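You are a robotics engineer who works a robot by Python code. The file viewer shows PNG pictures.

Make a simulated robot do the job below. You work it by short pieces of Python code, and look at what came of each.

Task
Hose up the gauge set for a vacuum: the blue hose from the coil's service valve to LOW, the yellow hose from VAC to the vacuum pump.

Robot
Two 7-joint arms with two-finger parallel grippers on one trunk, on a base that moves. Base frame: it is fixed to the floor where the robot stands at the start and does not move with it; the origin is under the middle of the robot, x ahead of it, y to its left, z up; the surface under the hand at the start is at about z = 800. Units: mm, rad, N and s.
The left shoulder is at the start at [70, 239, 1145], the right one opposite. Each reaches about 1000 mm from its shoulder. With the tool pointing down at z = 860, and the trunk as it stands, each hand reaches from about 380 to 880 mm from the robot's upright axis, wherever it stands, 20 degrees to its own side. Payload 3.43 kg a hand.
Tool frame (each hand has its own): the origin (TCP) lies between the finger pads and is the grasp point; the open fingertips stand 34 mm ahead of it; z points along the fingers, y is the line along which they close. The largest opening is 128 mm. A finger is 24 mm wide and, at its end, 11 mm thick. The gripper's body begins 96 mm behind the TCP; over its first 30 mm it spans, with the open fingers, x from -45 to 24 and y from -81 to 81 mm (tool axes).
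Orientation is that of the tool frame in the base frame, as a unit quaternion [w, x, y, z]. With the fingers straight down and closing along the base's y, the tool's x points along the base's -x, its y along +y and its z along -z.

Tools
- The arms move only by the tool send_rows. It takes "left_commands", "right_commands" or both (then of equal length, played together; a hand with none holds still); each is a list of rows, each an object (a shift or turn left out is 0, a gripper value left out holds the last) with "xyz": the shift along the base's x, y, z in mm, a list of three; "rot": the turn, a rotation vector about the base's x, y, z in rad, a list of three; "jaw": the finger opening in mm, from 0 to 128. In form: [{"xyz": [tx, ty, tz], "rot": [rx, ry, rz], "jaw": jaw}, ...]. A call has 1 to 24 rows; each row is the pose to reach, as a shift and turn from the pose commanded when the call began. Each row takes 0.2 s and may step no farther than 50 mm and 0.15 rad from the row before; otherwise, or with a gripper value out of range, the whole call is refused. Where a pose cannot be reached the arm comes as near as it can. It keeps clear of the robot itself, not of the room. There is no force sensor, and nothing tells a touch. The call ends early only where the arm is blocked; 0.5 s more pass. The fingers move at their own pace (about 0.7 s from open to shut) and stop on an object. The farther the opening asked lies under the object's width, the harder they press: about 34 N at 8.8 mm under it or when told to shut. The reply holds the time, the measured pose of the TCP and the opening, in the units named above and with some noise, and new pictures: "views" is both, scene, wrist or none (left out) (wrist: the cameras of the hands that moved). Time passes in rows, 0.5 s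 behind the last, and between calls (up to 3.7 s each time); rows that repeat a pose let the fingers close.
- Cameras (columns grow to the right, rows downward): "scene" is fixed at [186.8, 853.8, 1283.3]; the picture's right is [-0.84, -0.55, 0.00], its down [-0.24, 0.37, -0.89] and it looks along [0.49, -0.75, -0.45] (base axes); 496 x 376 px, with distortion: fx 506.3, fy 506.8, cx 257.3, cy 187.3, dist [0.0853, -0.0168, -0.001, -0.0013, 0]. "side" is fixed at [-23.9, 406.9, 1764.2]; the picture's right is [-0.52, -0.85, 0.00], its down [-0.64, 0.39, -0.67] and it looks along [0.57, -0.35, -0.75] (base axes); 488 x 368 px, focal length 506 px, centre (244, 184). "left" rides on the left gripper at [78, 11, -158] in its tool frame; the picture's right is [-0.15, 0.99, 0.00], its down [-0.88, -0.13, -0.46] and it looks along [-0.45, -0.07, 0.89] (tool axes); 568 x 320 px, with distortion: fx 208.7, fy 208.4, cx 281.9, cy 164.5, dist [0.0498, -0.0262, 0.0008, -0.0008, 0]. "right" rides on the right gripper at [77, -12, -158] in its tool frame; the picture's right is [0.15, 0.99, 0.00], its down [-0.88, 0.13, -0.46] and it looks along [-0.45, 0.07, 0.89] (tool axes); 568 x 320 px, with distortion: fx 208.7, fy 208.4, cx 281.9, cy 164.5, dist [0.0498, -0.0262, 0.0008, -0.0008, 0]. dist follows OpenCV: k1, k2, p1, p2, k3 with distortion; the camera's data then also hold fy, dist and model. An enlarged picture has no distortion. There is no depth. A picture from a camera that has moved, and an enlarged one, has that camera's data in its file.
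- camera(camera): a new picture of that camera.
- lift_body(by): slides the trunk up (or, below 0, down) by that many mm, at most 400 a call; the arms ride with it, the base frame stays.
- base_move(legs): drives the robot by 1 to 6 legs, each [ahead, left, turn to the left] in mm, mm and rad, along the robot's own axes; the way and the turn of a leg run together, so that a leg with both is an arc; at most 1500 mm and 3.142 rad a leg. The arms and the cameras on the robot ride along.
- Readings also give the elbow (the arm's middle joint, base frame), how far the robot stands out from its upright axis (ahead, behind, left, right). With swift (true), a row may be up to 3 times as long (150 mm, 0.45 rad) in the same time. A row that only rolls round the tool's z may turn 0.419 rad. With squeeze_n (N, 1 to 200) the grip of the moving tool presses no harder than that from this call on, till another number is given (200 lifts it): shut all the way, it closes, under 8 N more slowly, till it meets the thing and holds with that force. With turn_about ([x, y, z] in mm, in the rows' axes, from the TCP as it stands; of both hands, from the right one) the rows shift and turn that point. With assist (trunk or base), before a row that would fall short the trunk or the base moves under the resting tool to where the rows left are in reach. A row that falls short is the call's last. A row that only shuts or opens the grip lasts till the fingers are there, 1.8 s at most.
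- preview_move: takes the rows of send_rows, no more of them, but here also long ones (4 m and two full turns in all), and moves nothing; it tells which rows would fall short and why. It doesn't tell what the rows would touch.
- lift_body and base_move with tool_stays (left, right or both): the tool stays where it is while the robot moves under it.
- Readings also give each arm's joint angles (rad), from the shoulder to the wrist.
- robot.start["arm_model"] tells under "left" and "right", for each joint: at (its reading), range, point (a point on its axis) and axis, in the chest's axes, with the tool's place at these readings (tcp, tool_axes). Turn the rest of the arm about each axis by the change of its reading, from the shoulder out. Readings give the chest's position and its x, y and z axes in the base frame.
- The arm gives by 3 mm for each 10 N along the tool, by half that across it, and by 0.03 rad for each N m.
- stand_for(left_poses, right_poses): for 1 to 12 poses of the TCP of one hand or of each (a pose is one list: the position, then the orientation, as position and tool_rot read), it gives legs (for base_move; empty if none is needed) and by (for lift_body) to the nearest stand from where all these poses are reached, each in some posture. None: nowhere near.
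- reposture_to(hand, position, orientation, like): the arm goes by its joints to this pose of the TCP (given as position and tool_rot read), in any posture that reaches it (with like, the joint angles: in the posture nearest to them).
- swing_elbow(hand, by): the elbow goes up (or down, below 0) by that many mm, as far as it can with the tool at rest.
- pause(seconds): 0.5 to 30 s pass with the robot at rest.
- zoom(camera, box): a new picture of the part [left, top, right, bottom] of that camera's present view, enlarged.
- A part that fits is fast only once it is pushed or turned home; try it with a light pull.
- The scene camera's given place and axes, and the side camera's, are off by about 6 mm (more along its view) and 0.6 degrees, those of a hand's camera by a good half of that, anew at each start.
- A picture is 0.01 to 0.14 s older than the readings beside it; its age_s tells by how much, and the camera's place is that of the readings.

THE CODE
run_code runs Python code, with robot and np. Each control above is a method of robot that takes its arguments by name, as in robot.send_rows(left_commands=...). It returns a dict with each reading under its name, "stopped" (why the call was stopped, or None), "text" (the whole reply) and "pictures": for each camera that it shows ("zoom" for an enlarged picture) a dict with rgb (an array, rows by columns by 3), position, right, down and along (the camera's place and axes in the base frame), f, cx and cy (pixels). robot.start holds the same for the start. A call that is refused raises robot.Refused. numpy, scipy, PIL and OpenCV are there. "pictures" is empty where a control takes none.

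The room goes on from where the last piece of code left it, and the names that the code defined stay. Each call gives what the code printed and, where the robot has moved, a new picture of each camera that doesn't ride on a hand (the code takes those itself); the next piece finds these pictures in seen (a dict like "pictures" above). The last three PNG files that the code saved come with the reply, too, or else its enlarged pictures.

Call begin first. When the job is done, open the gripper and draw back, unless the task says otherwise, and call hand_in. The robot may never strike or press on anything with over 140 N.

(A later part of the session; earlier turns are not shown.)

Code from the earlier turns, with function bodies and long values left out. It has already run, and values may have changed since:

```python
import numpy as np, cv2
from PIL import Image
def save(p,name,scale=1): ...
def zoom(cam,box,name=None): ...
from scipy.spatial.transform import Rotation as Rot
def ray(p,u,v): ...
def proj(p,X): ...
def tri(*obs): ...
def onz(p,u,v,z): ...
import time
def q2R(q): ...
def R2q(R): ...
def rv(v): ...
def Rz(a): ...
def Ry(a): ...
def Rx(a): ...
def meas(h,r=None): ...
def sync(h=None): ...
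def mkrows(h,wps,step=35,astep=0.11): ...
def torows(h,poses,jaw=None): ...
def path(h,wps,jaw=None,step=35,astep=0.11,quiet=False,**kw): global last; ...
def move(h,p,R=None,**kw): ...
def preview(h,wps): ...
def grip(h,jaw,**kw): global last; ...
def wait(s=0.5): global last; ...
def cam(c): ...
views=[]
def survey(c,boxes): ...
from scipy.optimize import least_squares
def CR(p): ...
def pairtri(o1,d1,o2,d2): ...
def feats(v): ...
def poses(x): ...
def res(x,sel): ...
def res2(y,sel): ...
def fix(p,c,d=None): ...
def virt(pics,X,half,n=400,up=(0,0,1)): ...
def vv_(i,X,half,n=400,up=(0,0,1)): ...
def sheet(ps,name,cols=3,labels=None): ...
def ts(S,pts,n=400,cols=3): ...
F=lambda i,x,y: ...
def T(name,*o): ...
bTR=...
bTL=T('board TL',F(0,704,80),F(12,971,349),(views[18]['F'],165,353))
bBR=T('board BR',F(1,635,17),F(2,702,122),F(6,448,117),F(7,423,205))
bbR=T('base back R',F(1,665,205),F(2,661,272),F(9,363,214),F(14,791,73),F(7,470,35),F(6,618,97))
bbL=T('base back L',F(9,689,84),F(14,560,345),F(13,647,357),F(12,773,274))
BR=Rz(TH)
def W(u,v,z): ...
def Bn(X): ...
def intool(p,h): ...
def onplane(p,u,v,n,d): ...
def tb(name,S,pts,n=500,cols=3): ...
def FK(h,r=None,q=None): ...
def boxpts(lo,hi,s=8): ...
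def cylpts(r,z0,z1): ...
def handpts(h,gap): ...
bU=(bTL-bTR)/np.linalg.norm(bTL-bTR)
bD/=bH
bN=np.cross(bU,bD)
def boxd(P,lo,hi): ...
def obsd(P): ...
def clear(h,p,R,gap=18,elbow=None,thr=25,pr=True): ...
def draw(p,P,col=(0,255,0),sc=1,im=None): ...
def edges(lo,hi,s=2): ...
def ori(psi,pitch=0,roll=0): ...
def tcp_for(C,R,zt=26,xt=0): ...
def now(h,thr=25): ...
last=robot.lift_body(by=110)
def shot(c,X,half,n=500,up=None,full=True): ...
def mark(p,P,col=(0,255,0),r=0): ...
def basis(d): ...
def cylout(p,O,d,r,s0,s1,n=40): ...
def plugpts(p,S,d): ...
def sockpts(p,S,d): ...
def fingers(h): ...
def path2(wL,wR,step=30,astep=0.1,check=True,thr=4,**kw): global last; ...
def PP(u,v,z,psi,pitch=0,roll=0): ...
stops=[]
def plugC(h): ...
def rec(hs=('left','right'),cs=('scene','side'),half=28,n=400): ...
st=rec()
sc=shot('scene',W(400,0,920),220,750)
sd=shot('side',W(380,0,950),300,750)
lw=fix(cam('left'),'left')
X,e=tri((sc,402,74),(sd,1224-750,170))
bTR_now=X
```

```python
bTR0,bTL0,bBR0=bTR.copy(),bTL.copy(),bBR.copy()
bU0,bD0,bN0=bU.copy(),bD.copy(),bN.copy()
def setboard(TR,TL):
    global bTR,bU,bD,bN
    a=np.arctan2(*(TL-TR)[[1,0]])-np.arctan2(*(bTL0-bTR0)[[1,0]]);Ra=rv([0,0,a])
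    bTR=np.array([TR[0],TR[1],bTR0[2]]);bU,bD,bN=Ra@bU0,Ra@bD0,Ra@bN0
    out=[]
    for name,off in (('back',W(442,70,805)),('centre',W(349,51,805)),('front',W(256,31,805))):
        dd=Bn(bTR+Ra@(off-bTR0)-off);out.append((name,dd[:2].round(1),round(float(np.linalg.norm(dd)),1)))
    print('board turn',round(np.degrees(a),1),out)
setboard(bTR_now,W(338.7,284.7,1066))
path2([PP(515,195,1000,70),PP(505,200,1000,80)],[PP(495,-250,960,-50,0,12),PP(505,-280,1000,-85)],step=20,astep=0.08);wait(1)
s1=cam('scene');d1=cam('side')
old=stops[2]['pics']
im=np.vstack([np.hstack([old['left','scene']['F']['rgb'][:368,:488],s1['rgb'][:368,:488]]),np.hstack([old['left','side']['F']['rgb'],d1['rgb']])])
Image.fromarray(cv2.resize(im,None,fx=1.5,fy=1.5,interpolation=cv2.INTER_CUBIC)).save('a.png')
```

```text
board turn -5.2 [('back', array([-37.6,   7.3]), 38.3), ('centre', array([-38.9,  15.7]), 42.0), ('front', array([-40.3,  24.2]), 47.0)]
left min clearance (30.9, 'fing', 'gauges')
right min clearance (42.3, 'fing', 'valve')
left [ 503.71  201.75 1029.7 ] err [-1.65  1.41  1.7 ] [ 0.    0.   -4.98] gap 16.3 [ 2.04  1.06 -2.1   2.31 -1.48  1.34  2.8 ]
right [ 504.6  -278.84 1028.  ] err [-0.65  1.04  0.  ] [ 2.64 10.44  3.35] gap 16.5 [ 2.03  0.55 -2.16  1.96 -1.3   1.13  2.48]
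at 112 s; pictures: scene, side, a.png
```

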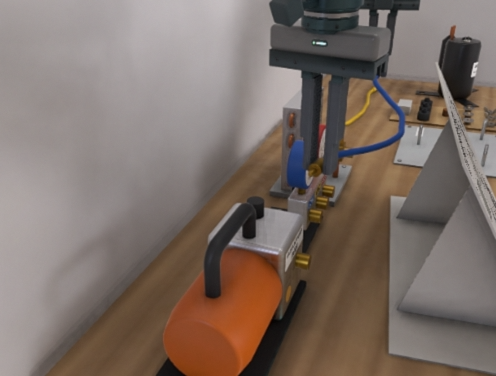

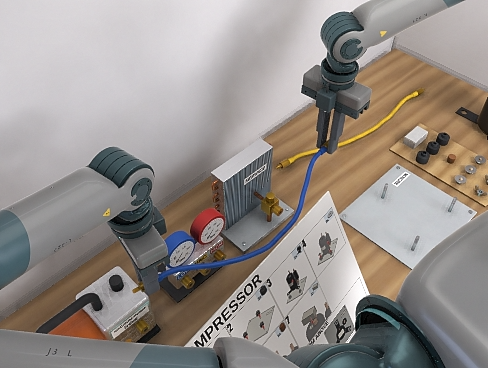

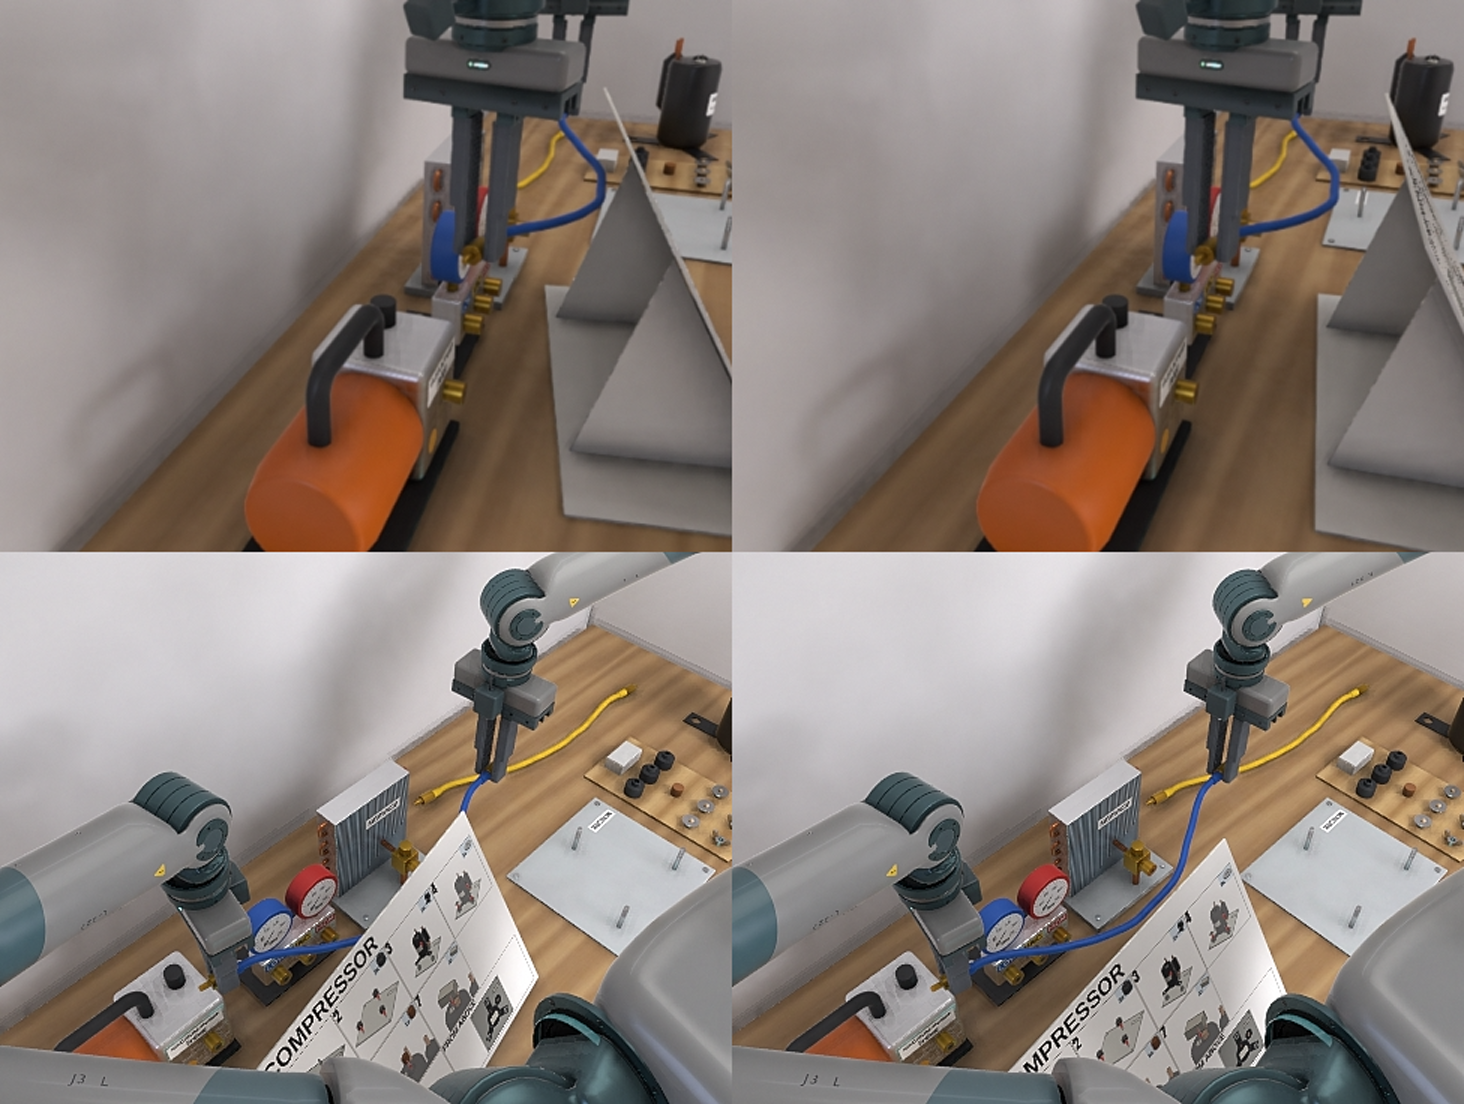

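```python
def hoseshots(): 
    return dict(scene=fix(cam('scene'),'scene'),side=fix(cam('side'),'side'),left=fix(cam('left'),'left'),right=fix(cam('right'),'right'),read={k:v for k,v in last.items() if k!='pictures'})
HS=[hoseshots()]
path2([PP(515,200,1060,84),PP(540,200,1120,84),PP(600,195,1120,70),PP(600,160,1120,40)],[PP(515,-280,1060,-88),PP(540,-280,1120,-88),PP(600,-270,1120,-70),PP(600,-215,1120,-40)],step=25,astep=0.1);wait(1)
HS.append(hoseshots());st=rec()
sheet(list(st['pics'].values()),'a.png',3)
```

```text
left min clearance (51.2, 'fing', 'gauges')
right min clearance (66.4, 'cam', 'wall')
left [ 598.8   159.81 1148.8 ] err [-1.13 -0.45  0.8 ] [-7.15  0.9  -5.58] gap 16.3 [ 2.11  0.89 -1.92  1.94 -1.24  1.52  1.9 ]
right [ 599.32 -216.   1148.9 ] err [-0.44 -1.12  0.9 ] [-8.33  8.17  6.3 ] gap 16.5 [ 2.02  0.35 -1.9   1.54 -1.14  1.44  1.55]
at 118 s; pictures: scene, side, a.png
```

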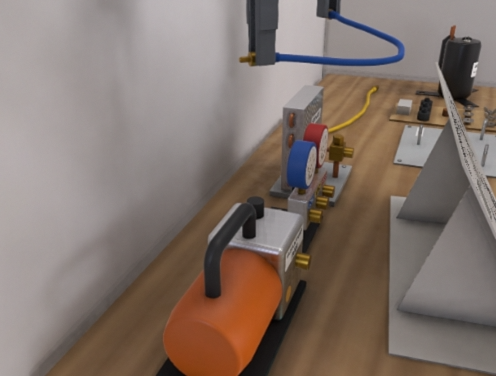

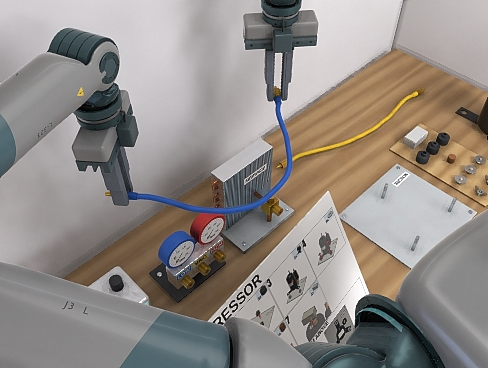

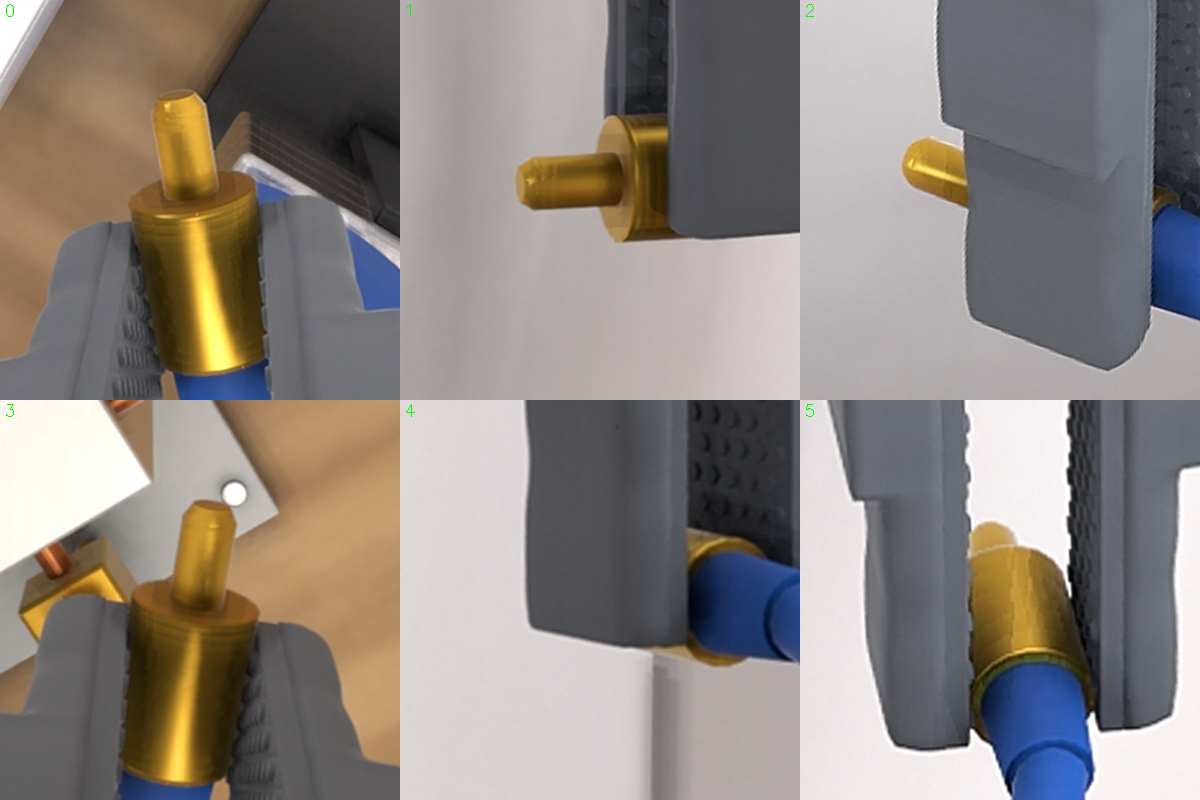

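```python
path2([PP(620,108,1120,0)],[PP(620,-156,1120,0)],step=15,astep=0.07);wait(1.5)
HS.append(hoseshots());st=rec()
sheet(list(st['pics'].values()),'a.png',3)
sc=shot('scene',W(520,-20,1090),170,750);sd=shot('side',W(520,-20,1090),220,750);sheet([sc,sd],'b.png',2)
```

```text
left min clearance (39.1, 'cam', 'wall')
right min clearance (39.7, 'cam', 'wall')
left [ 619.42  107.   1148.7 ] err [-0.34 -1.11  0.7 ] [-6.41  3.29 -5.17] gap 16.3 [ 2.03  0.77 -1.84  1.84 -1.24  1.53  1.24]
right [ 617.77 -156.73 1148.1 ] err [-2.01 -1.21  0.1 ] [-5.96 -0.68 -1.2 ] gap 16.5 [ 1.97  0.23 -1.81  1.44 -1.18  1.48  0.92]
at 122 s; pictures: scene, side, a.png, b.png
```

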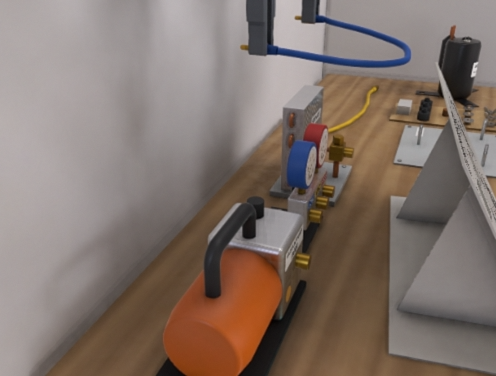

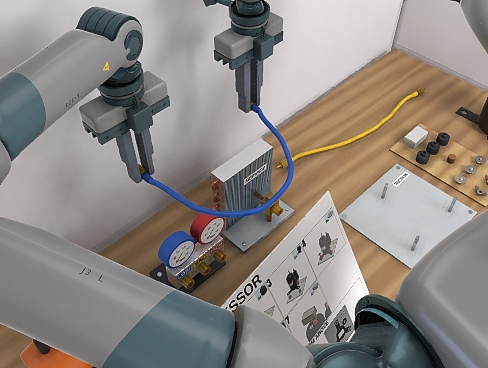

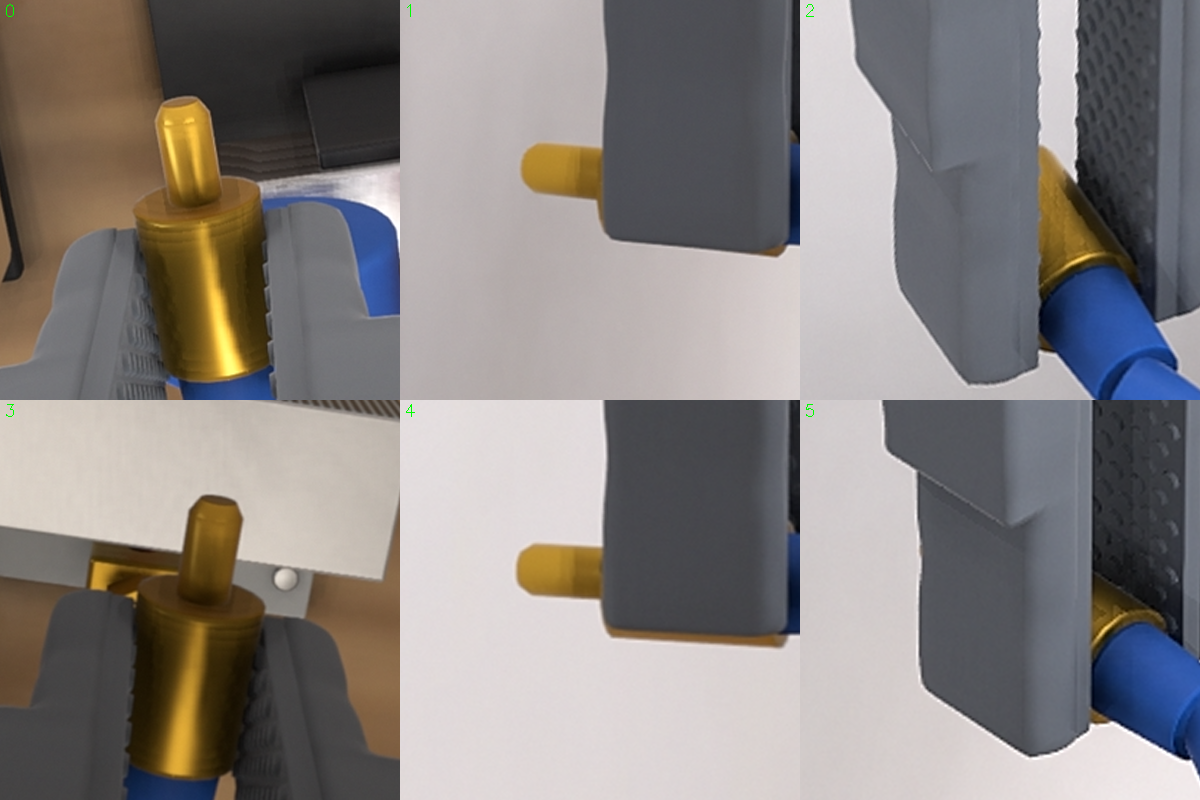

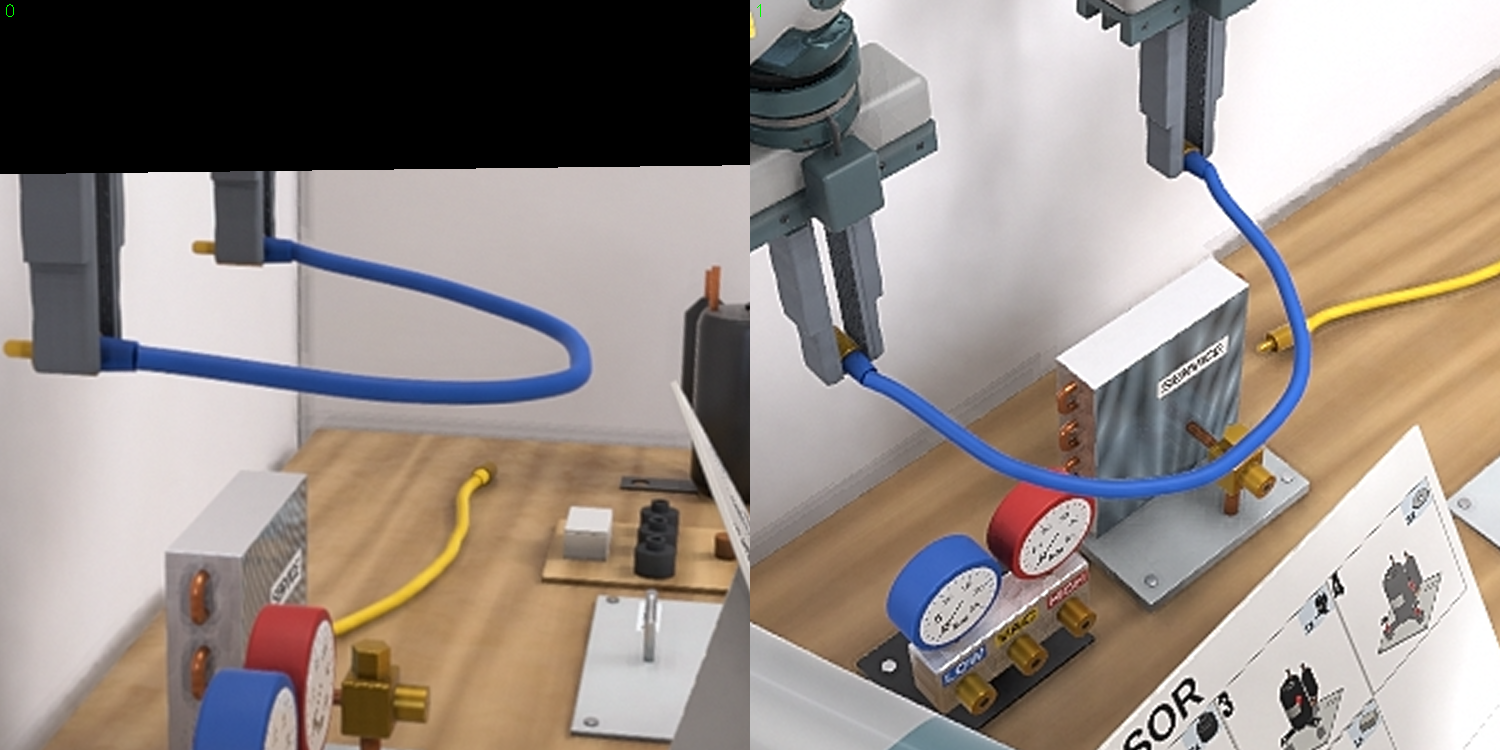

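```python
U0=(sc,sd)
path2([PP(620,108,1120,0,0,-30)],[PP(620,-156,1120,0,0,35)],step=15,astep=0.07);wait(1.5)
HS.append(hoseshots());st=rec()
sheet(list(st['pics'].values()),'a.png',3)
sc=shot('scene',W(520,-20,1090),170,750);sd=shot('side',W(520,-20,1090),220,750);U1=(sc,sd)
def poly(pts,n=60):
    pts=np.array(pts,float);s=np.r_[0,np.cumsum(np.linalg.norm(np.diff(pts,axis=0),axis=1))]
    from scipy.interpolate import CubicSpline
    return CubicSpline(s,pts)(np.linspace(0,s[-1],n))
def curve3(pa,A_,pb,B_,n=16):
    from scipy.interpolate import CubicSpline
    A_=poly(A_,300);B_=poly(B_,300)
    def prj(C): return np.r_[0]
    X0=np.array([tri((pa,*A_[i]),(pb,*B_[i]))[0] for i in np.linspace(0,299,n).astype(int)])
    from scipy.spatial import cKDTree
    ta,tb_=cKDTree(A_),cKDTree(B_)
    def f(x):
        X=x.reshape(-1,3);ua=proj(pa,X);ub=proj(pb,X);L=np.linalg.norm(np.diff(X,axis=0),axis=1)
        return np.r_[ta.query(ua)[0],tb_.query(ub)[0],(L-L.mean())*.5,np.diff(X,3,axis=0).ravel()*.3,ua[0]-A_[0],ua[-1]-A_[-1],ub[0]-B_[0],ub[-1]-B_[-1]]
    X=least_squares(f,X0.ravel(),diff_step=1e-3).x.reshape(-1,3);return X
X=curve3(U0[0],[(138,356),(250,374),(350,388),(450,393),(540,386),(580,362),(560,331),(480,303),(380,272),(293,250)],U0[1],[(120,378),(175,415),(230,453),(300,479),(380,488),(460,473),(520,425),(551,350),(532,270),(490,213),(458,170)])
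print(Bn(X),np.linalg.norm(np.diff(X,axis=0),axis=1).sum())
sheet([sc,sd],'b.png',2)
```

```text
left min clearance (39.1, 'cam', 'wall')
right min clearance (39.7, 'cam', 'wall')
left [ 619.55  121.75 1144.4 ] err [-0.38 -0.35  0.15] [-5.7  -1.81 -7.29] gap 16.3 [ 1.87  1.07 -1.69  1.9  -1.12  1.2   1.01]
right [ 619.04 -172.52 1143.6 ] err [-0.83 -0.67  0.66] [ 0.26 -0.68  1.14] gap 16.5 [ 1.73  0.51 -1.58  1.49 -0.98  1.23  0.69]
[[ 590.56  106.77 1123.02]
 [ 564.77  100.32 1118.3 ]
 [ 538.31   94.74 1113.14]
 [ 511.24   86.69 1108.53]
 [ 485.64   73.6  1104.84]
 [ 463.29   55.43 1101.31]
 [ 444.69   32.64 1098.61]
 [ 431.68    5.25 1097.41]
 [ 427.5   -26.72 1097.79]
 [ 433.4   -60.06 1099.55]
 [ 448.12  -90.86 1102.13]
 [ 470.12 -115.58 1103.58]
 [ 497.09 -132.82 1105.79]
 [ 526.94 -142.7  1111.91]
 [ 557.83 -148.76 1118.78]
 [ 589.2  -155.7  1124.  ]] 463.43896829339485
at 126 s; pictures: scene, side, a.png, b.png
```

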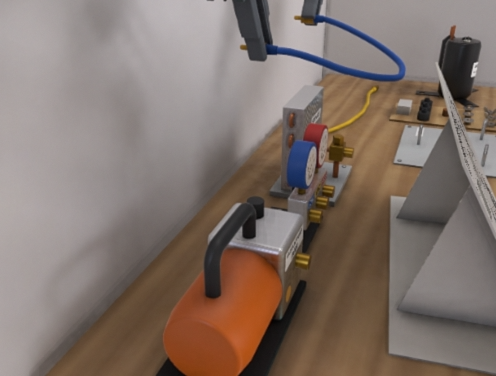

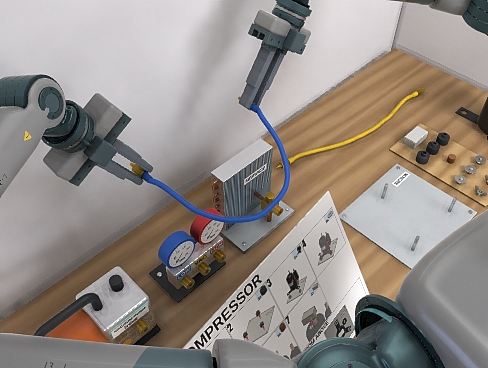

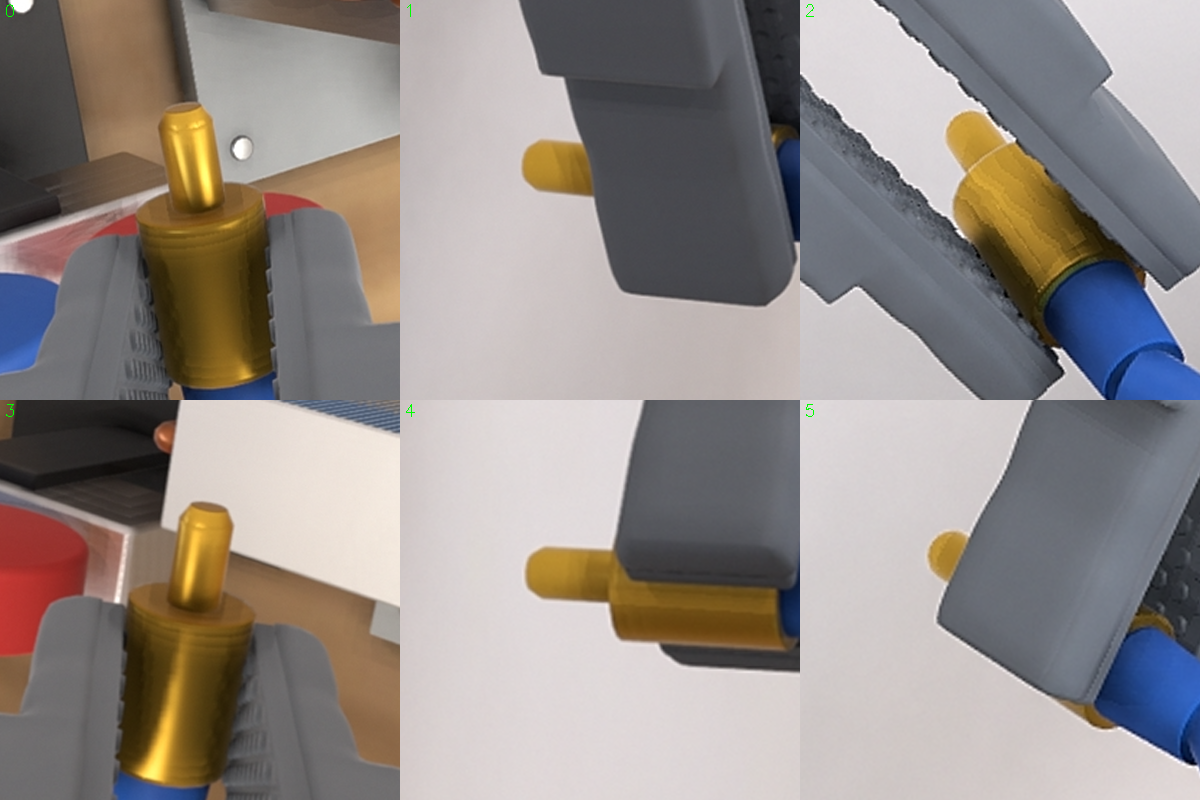

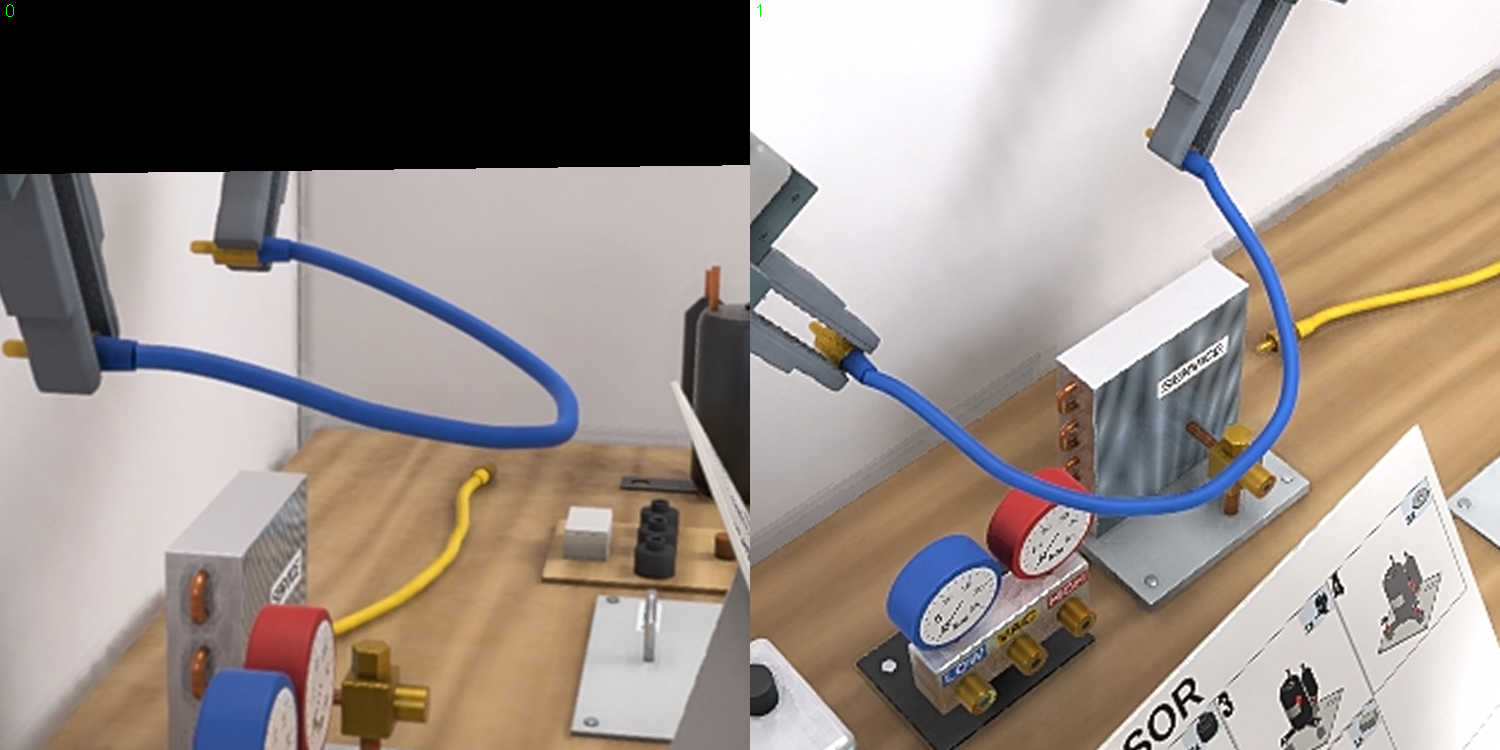

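```python
def ortho(pics,z,ur,vr,s=1.5):
    vv,uu=np.meshgrid(np.arange(vr[1],vr[0],-1/s),np.arange(ur[1],ur[0],-1/s))
    P=np.stack([uu,vv,np.full_like(uu,z)],-1)@BR.T;out=np.zeros(uu.shape+(3,),np.uint8)
    for p in pics:
        D=P-p['position'];zz=D@p['along'];zz=np.where(zz>1,zz,np.nan);xx=D@p['right']/zz;yy=D@p['down']/zz
        if p.get('dist') is not None:
            k=p['dist'];r2=xx*xx+yy*yy;q=np.where(r2<3.2,1+k[0]*r2+k[1]*r2*r2,np.nan);xx,yy=xx*q,yy*q
        mu=np.nan_to_num(xx*p['f']+p['cx'],nan=-9).astype(np.float32);mv=np.nan_to_num(yy*p.get('fy',p['f'])+p['cy'],nan=-9).astype(np.float32)
        h,w=p['rgb'].shape[:2];ok=(mu>=1)&(mv>=1)&(mu<=w-2)&(mv<=h-2);out[ok]=cv2.remap(p['rgb'],mu,mv,cv2.INTER_CUBIC)[ok]
    return out,uu,vv
def cmask(im,col):
    h=cv2.cvtColor(im,cv2.COLOR_RGB2HSV).astype(int)
    if col=='b': return (abs(h[...,0]-110)<10)&(h[...,1]>120)&(h[...,2]>50)
    return (abs(h[...,0]-24)<4)&(h[...,1]>180)&(h[...,2]>175)
ims=[];rest={}
for i in (9,11,13,14,17):
    o,uu,vv=ortho([views[i]['F']]+views[i]['T'],808,(640,750),(-270,330),2);ims.append(o)
    m=cmask(o,'b');print(i,[(int(vv[0,j]),round(uu[m[:,j],j].mean(),1)) for j in range(120,1200,50) if 12<m[:,j].sum()<45])
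Image.fromarray(np.vstack(ims)).save('a.png')
ims=[]
for i in (2,7):
    o,uu,vv=ortho([views[i]['F']]+views[i]['T'],807,(520,700),(-880,-280),2);ims.append(o)
    m=cmask(o,'y');print(i,[(int(vv[0,j]),round(uu[m[:,j],j].mean(),1)) for j in range(130,1100,50) if 8<m[:,j].sum()<45])
Image.fromarray(np.vstack(ims)).save('b.png')
BV=[vv_(i,W(380,60,900),230,700,(1,.2,0.01) if i!=17 else (0,0,1)) for i in (13,14,11,17)];sheet(BV,'c.png',2)
```

```text
9 [(270, np.float64(716.8)), (245, np.float64(717.2)), (220, np.float64(712.8)), (195, np.float64(704.2)), (170, np.float64(694.8)), (145, np.float64(688.2)), (120, np.float64(681.8)), (95, np.float64(669.1)), (70, np.float64(667.1)), (45, np.float64(671.5)), (20, np.float64(672.5)), (-5, np.float64(671.5)), (-30, np.float64(672.0)), (-55, np.float64(676.5)), (-80, np.float64(683.5)), (-105, np.float64(690.0))]
11 [(270, np.float64(716.5)), (245, np.float64(717.2)), (220, np.float64(712.5)), (195, np.float64(704.0)), (170, np.float64(694.8)), (145, np.float64(688.2)), (120, np.float64(681.8)), (95, np.float64(677.2)), (70, np.float64(672.5)), (45, np.float64(672.0)), (-80, np.float64(683.5)), (-105, np.float64(689.2))]
13 [(270, np.float64(715.5)), (170, np.float64(694.5)), (145, np.float64(688.0)), (120, np.float64(681.5)), (95, np.float64(677.0)), (70, np.float64(672.5)), (45, np.float64(671.8)), (20, np.float64(672.5)), (-5, np.float64(671.5)), (-30, np.float64(672.0)), (-55, np.float64(676.5)), (-155, np.float64(701.2))]
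14 [(270, np.float64(714.5)), (245, np.float64(715.8)), (220, np.float64(711.5)), (195, np.float64(703.5)), (170, np.float64(694.0)), (145, np.float64(687.8)), (120, np.float64(681.5)), (95, np.float64(676.5)), (70, np.float64(671.8)), (45, np.float64(671.2)), (20, np.float64(671.8)), (-5, np.float64(670.8))]
17 [(245, np.float64(720.0)), (220, np.float64(716.8)), (195, np.float64(708.5)), (170, np.float64(697.8)), (-55, np.float64(677.0)), (-80, np.float64(683.8)), (-105, np.float64(689.2)), (-130, np.float64(680.0)), (-155, np.float64(669.0))]
2 [(-345, np.float64(648.2)), (-370, np.float64(645.5)), (-395, np.float64(636.5)), (-420, np.float64(622.2)), (-495, np.float64(591.8)), (-520, np.float64(585.2)), (-545, np.float64(579.8)), (-570, np.float64(574.8)), (-595, np.float64(570.8)), (-620, np.float64(569.0)), (-645, np.float64(569.8)), (-670, np.float64(568.8)), (-695, np.float64(571.0)), (-720, np.float64(574.5)), (-745, np.float64(578.2)), (-770, np.float64(580.8)), (-795, np.float64(578.5)), (-820, np.float64(573.5))]
7 [(-345, np.float64(647.2)), (-370, np.float64(644.8)), (-395, np.float64(636.0)), (-420, np.float64(625.0)), (-445, np.float64(612.8)), (-470, np.float64(601.5)), (-495, np.float64(591.2)), (-520, np.float64(584.8)), (-545, np.float64(579.2)), (-570, np.float64(574.2)), (-595, np.float64(570.5)), (-620, np.float64(569.2)), (-645, np.float64(569.8)), (-670, np.float64(569.0)), (-695, np.float64(571.2)), (-720, np.float64(574.8)), (-745, np.float64(578.8)), (-770, np.float64(580.2)), (-795, np.float64(578.0)), (-820, np.float64(572.5))]
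at 126 s; pictures: a.png, b.png, c.png
```

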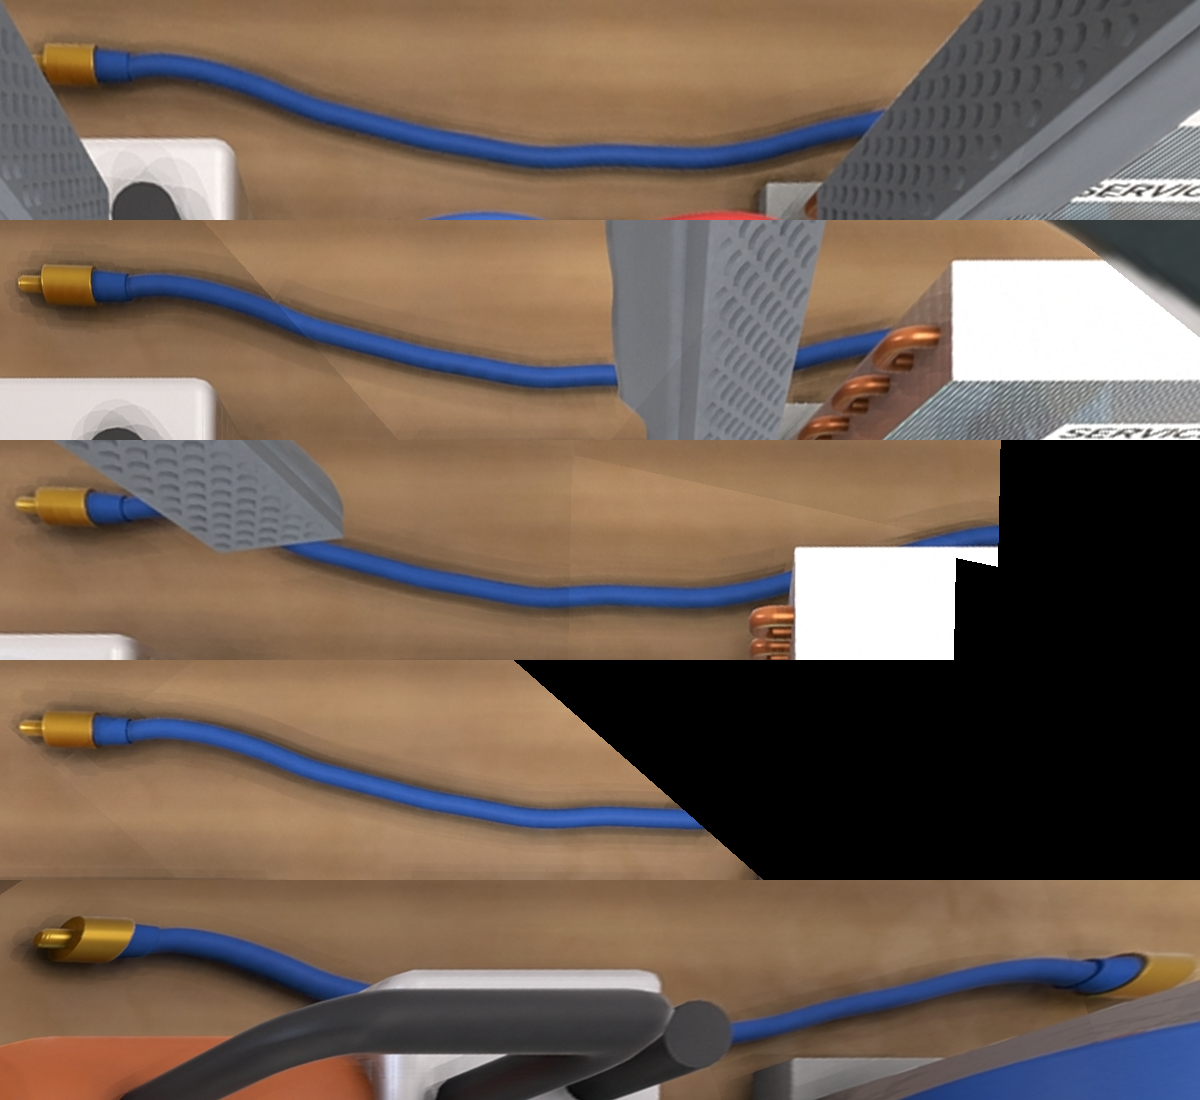

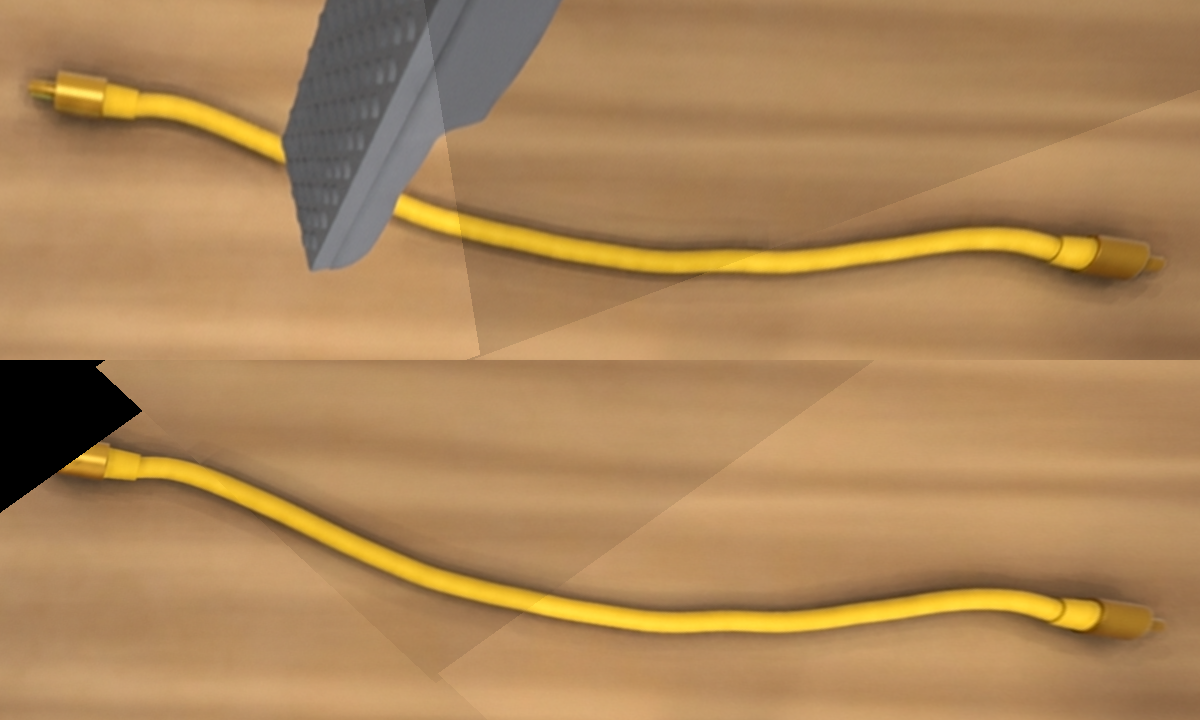

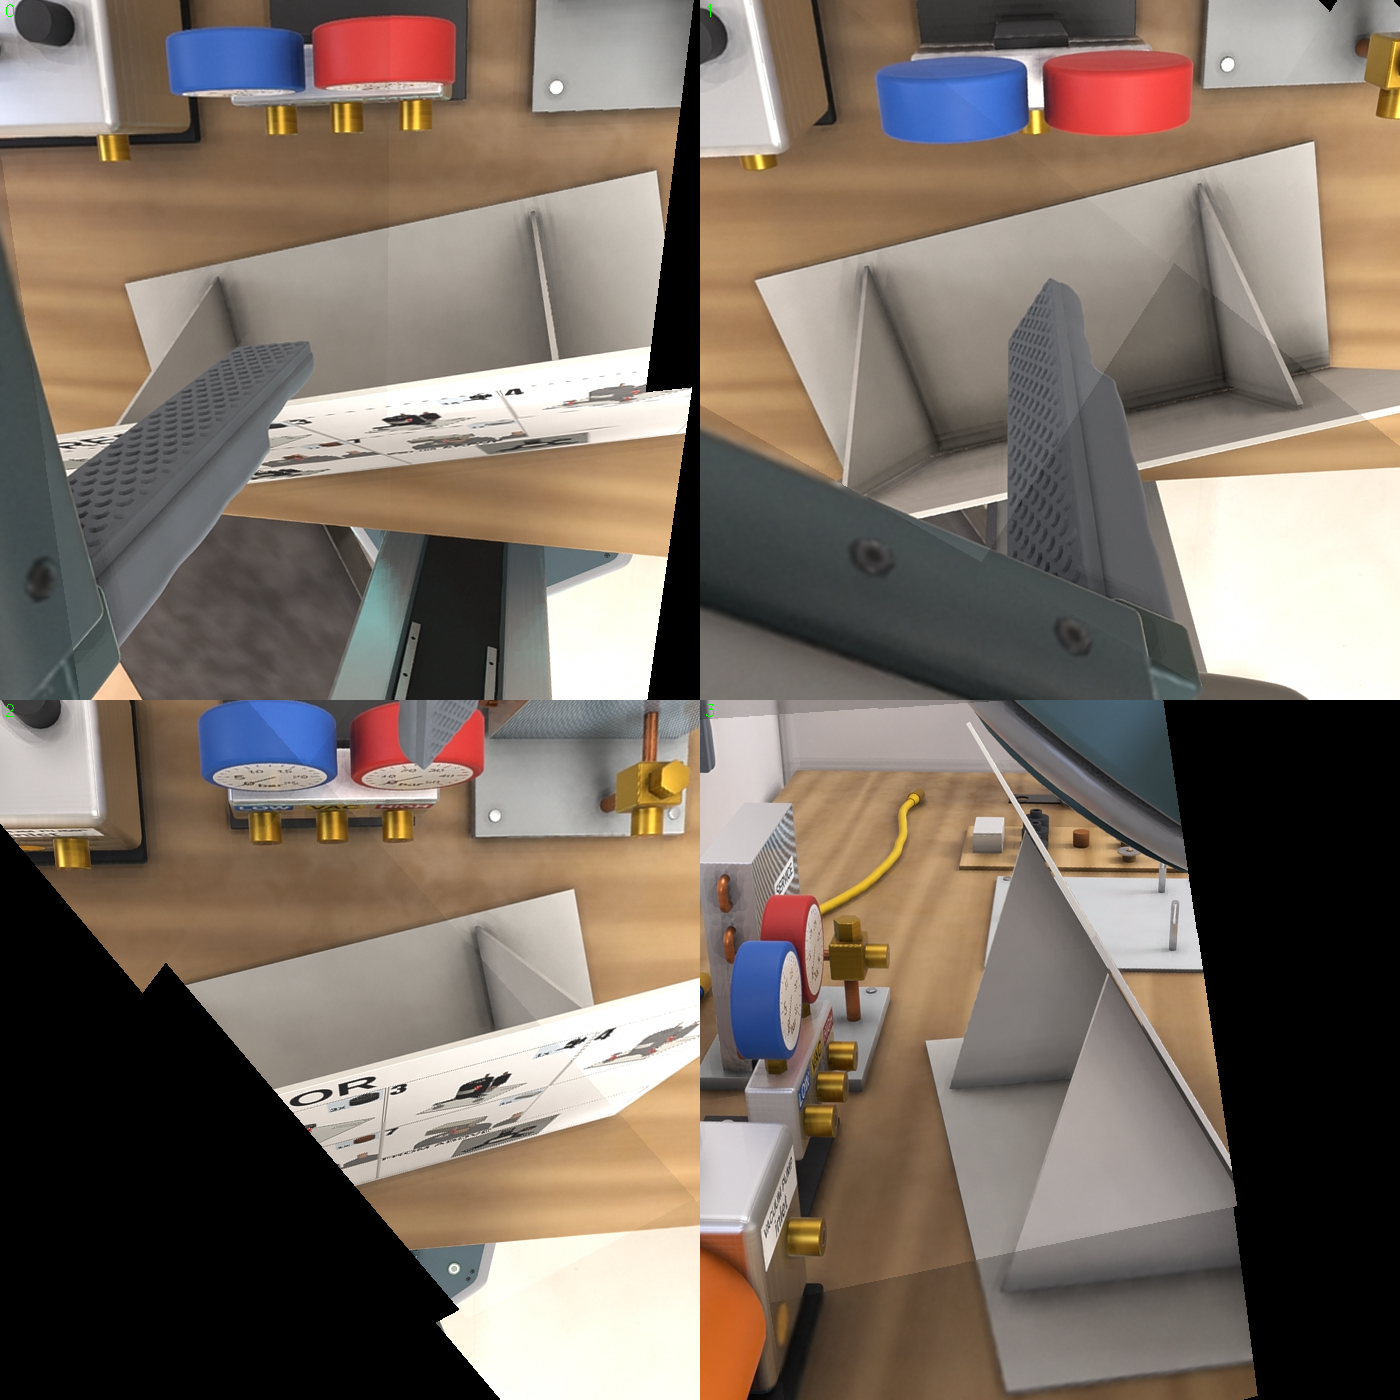

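```python
rRf=tb('rib R foot',BV,[(533,211),(1200,184),(477,927),(951,1087)],700,2)
rLf=tb('rib L foot',BV,[(218,278),(867,266),(1004,1289)],700,2)
rRt=tb('rib R top',BV,[(1299,403),(1032,834)],700,2)
rLt=tb('rib L top',BV,[(845,485),(1109,974)],700,2)
tb('back R',BV,[(656,171),(1314,141),(574,890),(925,1041)],700,2);tb('back L',BV,[(126,284),(755,279),(1006,1391)],700,2)
from scipy.interpolate import CubicSpline
NS=18
def restshape(pts,h0,h1):
    # pts (u,v) from right sleeve end to left sleeve end; h0,h1 headings of tangent at the ends
    P=poly(pts,400);s=np.r_[0,np.cumsum(np.linalg.norm(np.diff(P,axis=0),axis=1))];L=s[-1]
    Q=np.stack([np.interp(np.linspace(0,L,NS+1),s,P[:,k]) for k in range(2)],1);d=np.diff(Q,axis=0)
    hd=np.r_[np.radians(h0),np.arctan2(d[:,1],d[:,0]),np.radians(h1)]
    return dict(L=L,rest=Rot.from_rotvec(np.diff(hd)[:,None]*np.array([0,0,1.])))
BLUE=restshape([(698.5,-195),(700.5,-175),(701,-155),(696,-130),(689.5,-105),(683.5,-80),(676.5,-55),(672,-30),(671.5,-5),(672.3,20),(671.6,45),(672.5,70),(677,95),(681.6,120),(688,145),(694.5,170),(704,195),(712.3,220),(716.5,245),(714.5,264)],88,88)
YEL=restshape([(573,-807),(578,-795),(580.5,-770),(578.5,-745),(574.6,-720),(571,-695),(569,-670),(569.5,-645),(569.2,-620),(570.6,-595),(574.5,-570),(579.5,-545),(585,-520),(591.5,-495),(601.5,-470),(612.8,-445),(625,-420),(636,-395),(645,-370),(647.3,-349)],82,84)
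print(BLUE['L'],YEL['L'])
def endframes(pr,pl):
    """pr,pl=(u,v,z,psi,pitch,roll) of grasp centres; returns sleeve ends and material frames (bench)"""
    out=[]
    for k,(u,v,z,psi,pit,rol) in enumerate((pr,pl)):
        R=Rz(psi)@Rx(rol)@Ry(pit);out.append((np.array([u,v,z])-26*R[:,0],R@Rz(180) if k==0 else R))
    return out
PAR=dict(g=1.,tw=1.)
def rod(Hs,pr,pl,x0=None,pins=(),extra=None,par=PAR):
    """EI=1 (mm units scaled); returns nodes, state, pin forces in units of hose weight"""
    (A_,Ra),(B_,Rb)=endframes(pr,pl);l=Hs['L']/NS;lj=np.r_[l*.5,np.full(NS-1,l),l*.5]
    EI=1e4;w=par['g']*EI/200.**3;K=np.sqrt(EI/lj[:,None]*np.array([par['tw'],1,1]))
    if x0 is None:
        hd=np.radians(np.linspace(pr[3]+180,pl[3],NS));x0=Rot.from_rotvec(hd[:,None]*np.array([0,0,1.]))
    ra,rb=Rot.from_matrix(Ra[None]),Rot.from_matrix(Rb[None]);ri=Hs['rest'].inv();KP=10.
    def nodes(Rs): return np.vstack([A_,A_+np.cumsum(Rs.as_matrix()[:,:,0]*l,0)])
    def at(X,s): 
        i=min(int(s/l),NS-1);return X[i]+(X[i+1]-X[i])*(s/l-i)
    def f(x):
        Rs=x0*Rot.from_rotvec(x.reshape(-1,3));al=Rot.concatenate([ra,Rs,rb]);X=nodes(Rs)
        e=(ri*(al[:-1].inv()*al[1:])).as_rotvec()*K
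        r=[e.ravel(),KP*(X[-1]-B_),np.sqrt(2*w*l*(X[1:,2]-500))]
        for s,P in pins: r.append(KP*.3*(at(X,s)-P))
        if extra: r.append(extra(X))
        return np.concatenate(r)
    x=least_squares(f,np.zeros(NS*3),method='lm',xtol=1e-9,ftol=1e-11,max_nfev=6000).x
    Rs=x0*Rot.from_rotvec(x.reshape(-1,3));X=nodes(Rs)
    return X,Rs,[(KP*.3)**2*(at(X,s)-P)/(w*Hs['L']) for s,P in pins]
X0obs=Bn(X)
for g in (0.5,1,2):
  for tw in (0.5,1):
    t=time.time();par=dict(g=g,tw=tw)
    Xa,Ra_,_=rod(BLUE,(618,-156,1122,0,0,-2.5),(619,107,1122,0,0,3.8),par=par)
    Xb,_,_=rod(BLUE,(618,-156,1122,0,0,32.5),(619,107,1122,0,0,-26.2),Ra_,par=par)
    print(g,tw,Xa[9],Xb[9],round(time.time()-t,1))
print(Bn(onplane(U1[0],560,425,W(0,1,0),-20)))
```

```text
rib R foot [458.38 -54.72 806.68] [1.33 0.37 0.54 0.59]
rib L foot [406.32 190.82 806.07] [0.4  0.38 0.78]
rib R top [ 395.47  -69.04 1003.95] [1.79 1.79]
rib L top [ 351.34  177.31 1003.16] [5.78 5.78]
back R [ 485.55 -134.16  806.03] [0.73 0.2  1.06 0.58]
back L [400.16 275.31 804.86] [0.38 0.2  0.54]
468.84195875758786 473.61214930235764
0.5 0.5 [ 430.35  -23.42 1111.23] [ 433.11  -23.43 1092.73] 0.4
0.5 1 [ 430.32  -23.42 1111.66] [ 432.95  -23.31 1093.43] 0.2
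1 0.5 [ 431.8   -23.43 1098.86] [ 436.05  -23.47 1081.31] 0.3
1 1 [ 431.66  -23.42 1099.72] [ 435.76  -23.31 1082.28] 0.2
2 0.5 [ 437.33  -23.47 1076.27] [ 443.7   -23.57 1061.31] 0.3
2 1 [ 436.82  -23.44 1077.81] [ 443.09  -23.32 1062.63] 0.2
[ 435.55  -20.   1070.36]
at 126 s; pictures: none, as the robot has not moved
```

```python
PAR.update(g=1.1,tw=0.8)
RIB0={'R':(np.array([458.4,-54.7,806.]),np.array([395.5,-69.,1004.])),'L':(np.array([406.3,190.8,806.]),np.array([344.,177.,1004.]))}
CEN0=np.array([349,51,0.])
def ribs(du,dv,dth): return {k:tuple(CEN0+Rz(dth)@(p-CEN0)+[du,dv,0] for p in v) for k,v in RIB0.items()}
def ribpt(rb,z): return rb[0]+(rb[1]-rb[0])*(z-806)/198+np.array([7,1,2])
def slide(Hs,pr,pl,P,s,x0=None,it=6):
    ds=4
    for k in range(it):
        X,Rs,F=rod(Hs,pr,pl,x0,[(s,P)]);x0=Rs;l=Hs['L']/NS
        cs=CubicSpline(np.arange(NS+1)*l,X);t=cs(s,1);t/=np.linalg.norm(t);ft=F[0]@t
        if abs(ft)<0.03*np.linalg.norm(F[0]): break
        if k==0: s0,f0=s,ft;s=s+ds*np.sign(-ft)
        else: s,s0,f0=s-np.clip(ft*(s-s0)/(ft-f0+1e-9),-25,25),s,ft
    return X,Rs,F[0],s
BRt=(501,-156,872,0,0,30);BLt=(501,108,872,0,0,0)
YRt=(501,64,872,0,0,0);YLt=(487,231,872,0,0,0)
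print('free blue',rod(BLUE,BRt,BLt)[0][[7,9,11]]);print('free yellow',rod(YEL,YRt,YLt)[0][[7,9,11,12]])
print(ribs(-39,16,-5.2))
for du in (-20,-35,-48):
  for z in (900,950,995):
    rb=ribs(du,0,0)
    X,Rs,F,s=slide(BLUE,BRt,BLt,ribpt(rb['R'],z),195)
    X2,Rs2,F2,s2=slide(YEL,YRt,YLt,ribpt(rb['L'],z),265)
    print(du,z,'blue F',F,round(s),'apex',X[X[:,0].argmin()],'| yellow F',F2,round(s2),X2[X2[:,0].argmin()])
```

```text
free blue [[326.43 -73.77 838.56]
 [317.17 -22.61 837.39]
 [325.91  27.97 841.63]]
free yellow [[304.19  96.59 840.51]
 [283.85 143.93 835.71]
 [295.21 194.57 839.86]
 [310.97 215.11 844.55]]
{'R': (array([409.37, -48.18, 806.  ]), array([ 345.43,  -56.72, 1004.  ])), 'L': (array([379.73, 201.03, 806.  ]), array([ 316.44,  192.93, 1004.  ]))}
-20 900 blue F [-8.4   3.18  2.27] 189 apex [368.12  63.39 847.89] | yellow F [-11.52  -0.49   4.08] 265 [344.47  81.76 904.2 ]
-20 950 blue F [-6.04  1.46  3.52] 237 apex [ 377.49 -140.1   930.8 ] | yellow F [-6.42 -0.26  3.44] 244 [341.78 226.11 945.16]
-20 995 blue F [-0.91  0.92 -5.65] 200 apex [382.37  -7.82 989.95] | yellow F [ 0.81 -0.76 -4.35] 259 [333.09 156.44 997.73]
-35 900 blue F [-9.06  2.63  2.35] 195 apex [362.07  41.43 864.25] | yellow F [-10.89  -0.47   2.95] 265 [333.98 106.12 901.91]
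-35 950 blue F [-6.29  1.32  2.91] 220 apex [368.41  48.36 937.06] | yellow F [-4.95 -0.88  1.72] 238 [327.58 233.6  941.99]
-35 995 blue F [ 2.38  1.58 -9.24] 203 apex [370.03 -36.17 995.62] | yellow F [ 6.9  -1.8  -9.74] 255 [319.2  159.99 997.13]
-48 900 blue F [-9.68  2.41  2.38] 195 apex [355.93  50.13 889.48] | yellow F [-9.83 -0.22  2.11] 252 [330.82 221.94 899.57]
-48 950 blue F [-5.44  0.81  1.39] 181 apex [354.92  33.55 945.53] | yellow F [-3.85 -0.95  0.69] 224 [319.33 196.12 950.92]
-48 995 blue F [  7.85   2.73 -14.6 ] 206 apex [357.48 -64.72 996.86] | yellow F [ 21.58  -3.56 -21.29] 254 [307.22 187.02 995.26]
at 126 s; pictures: none, as the robot has not moved
```

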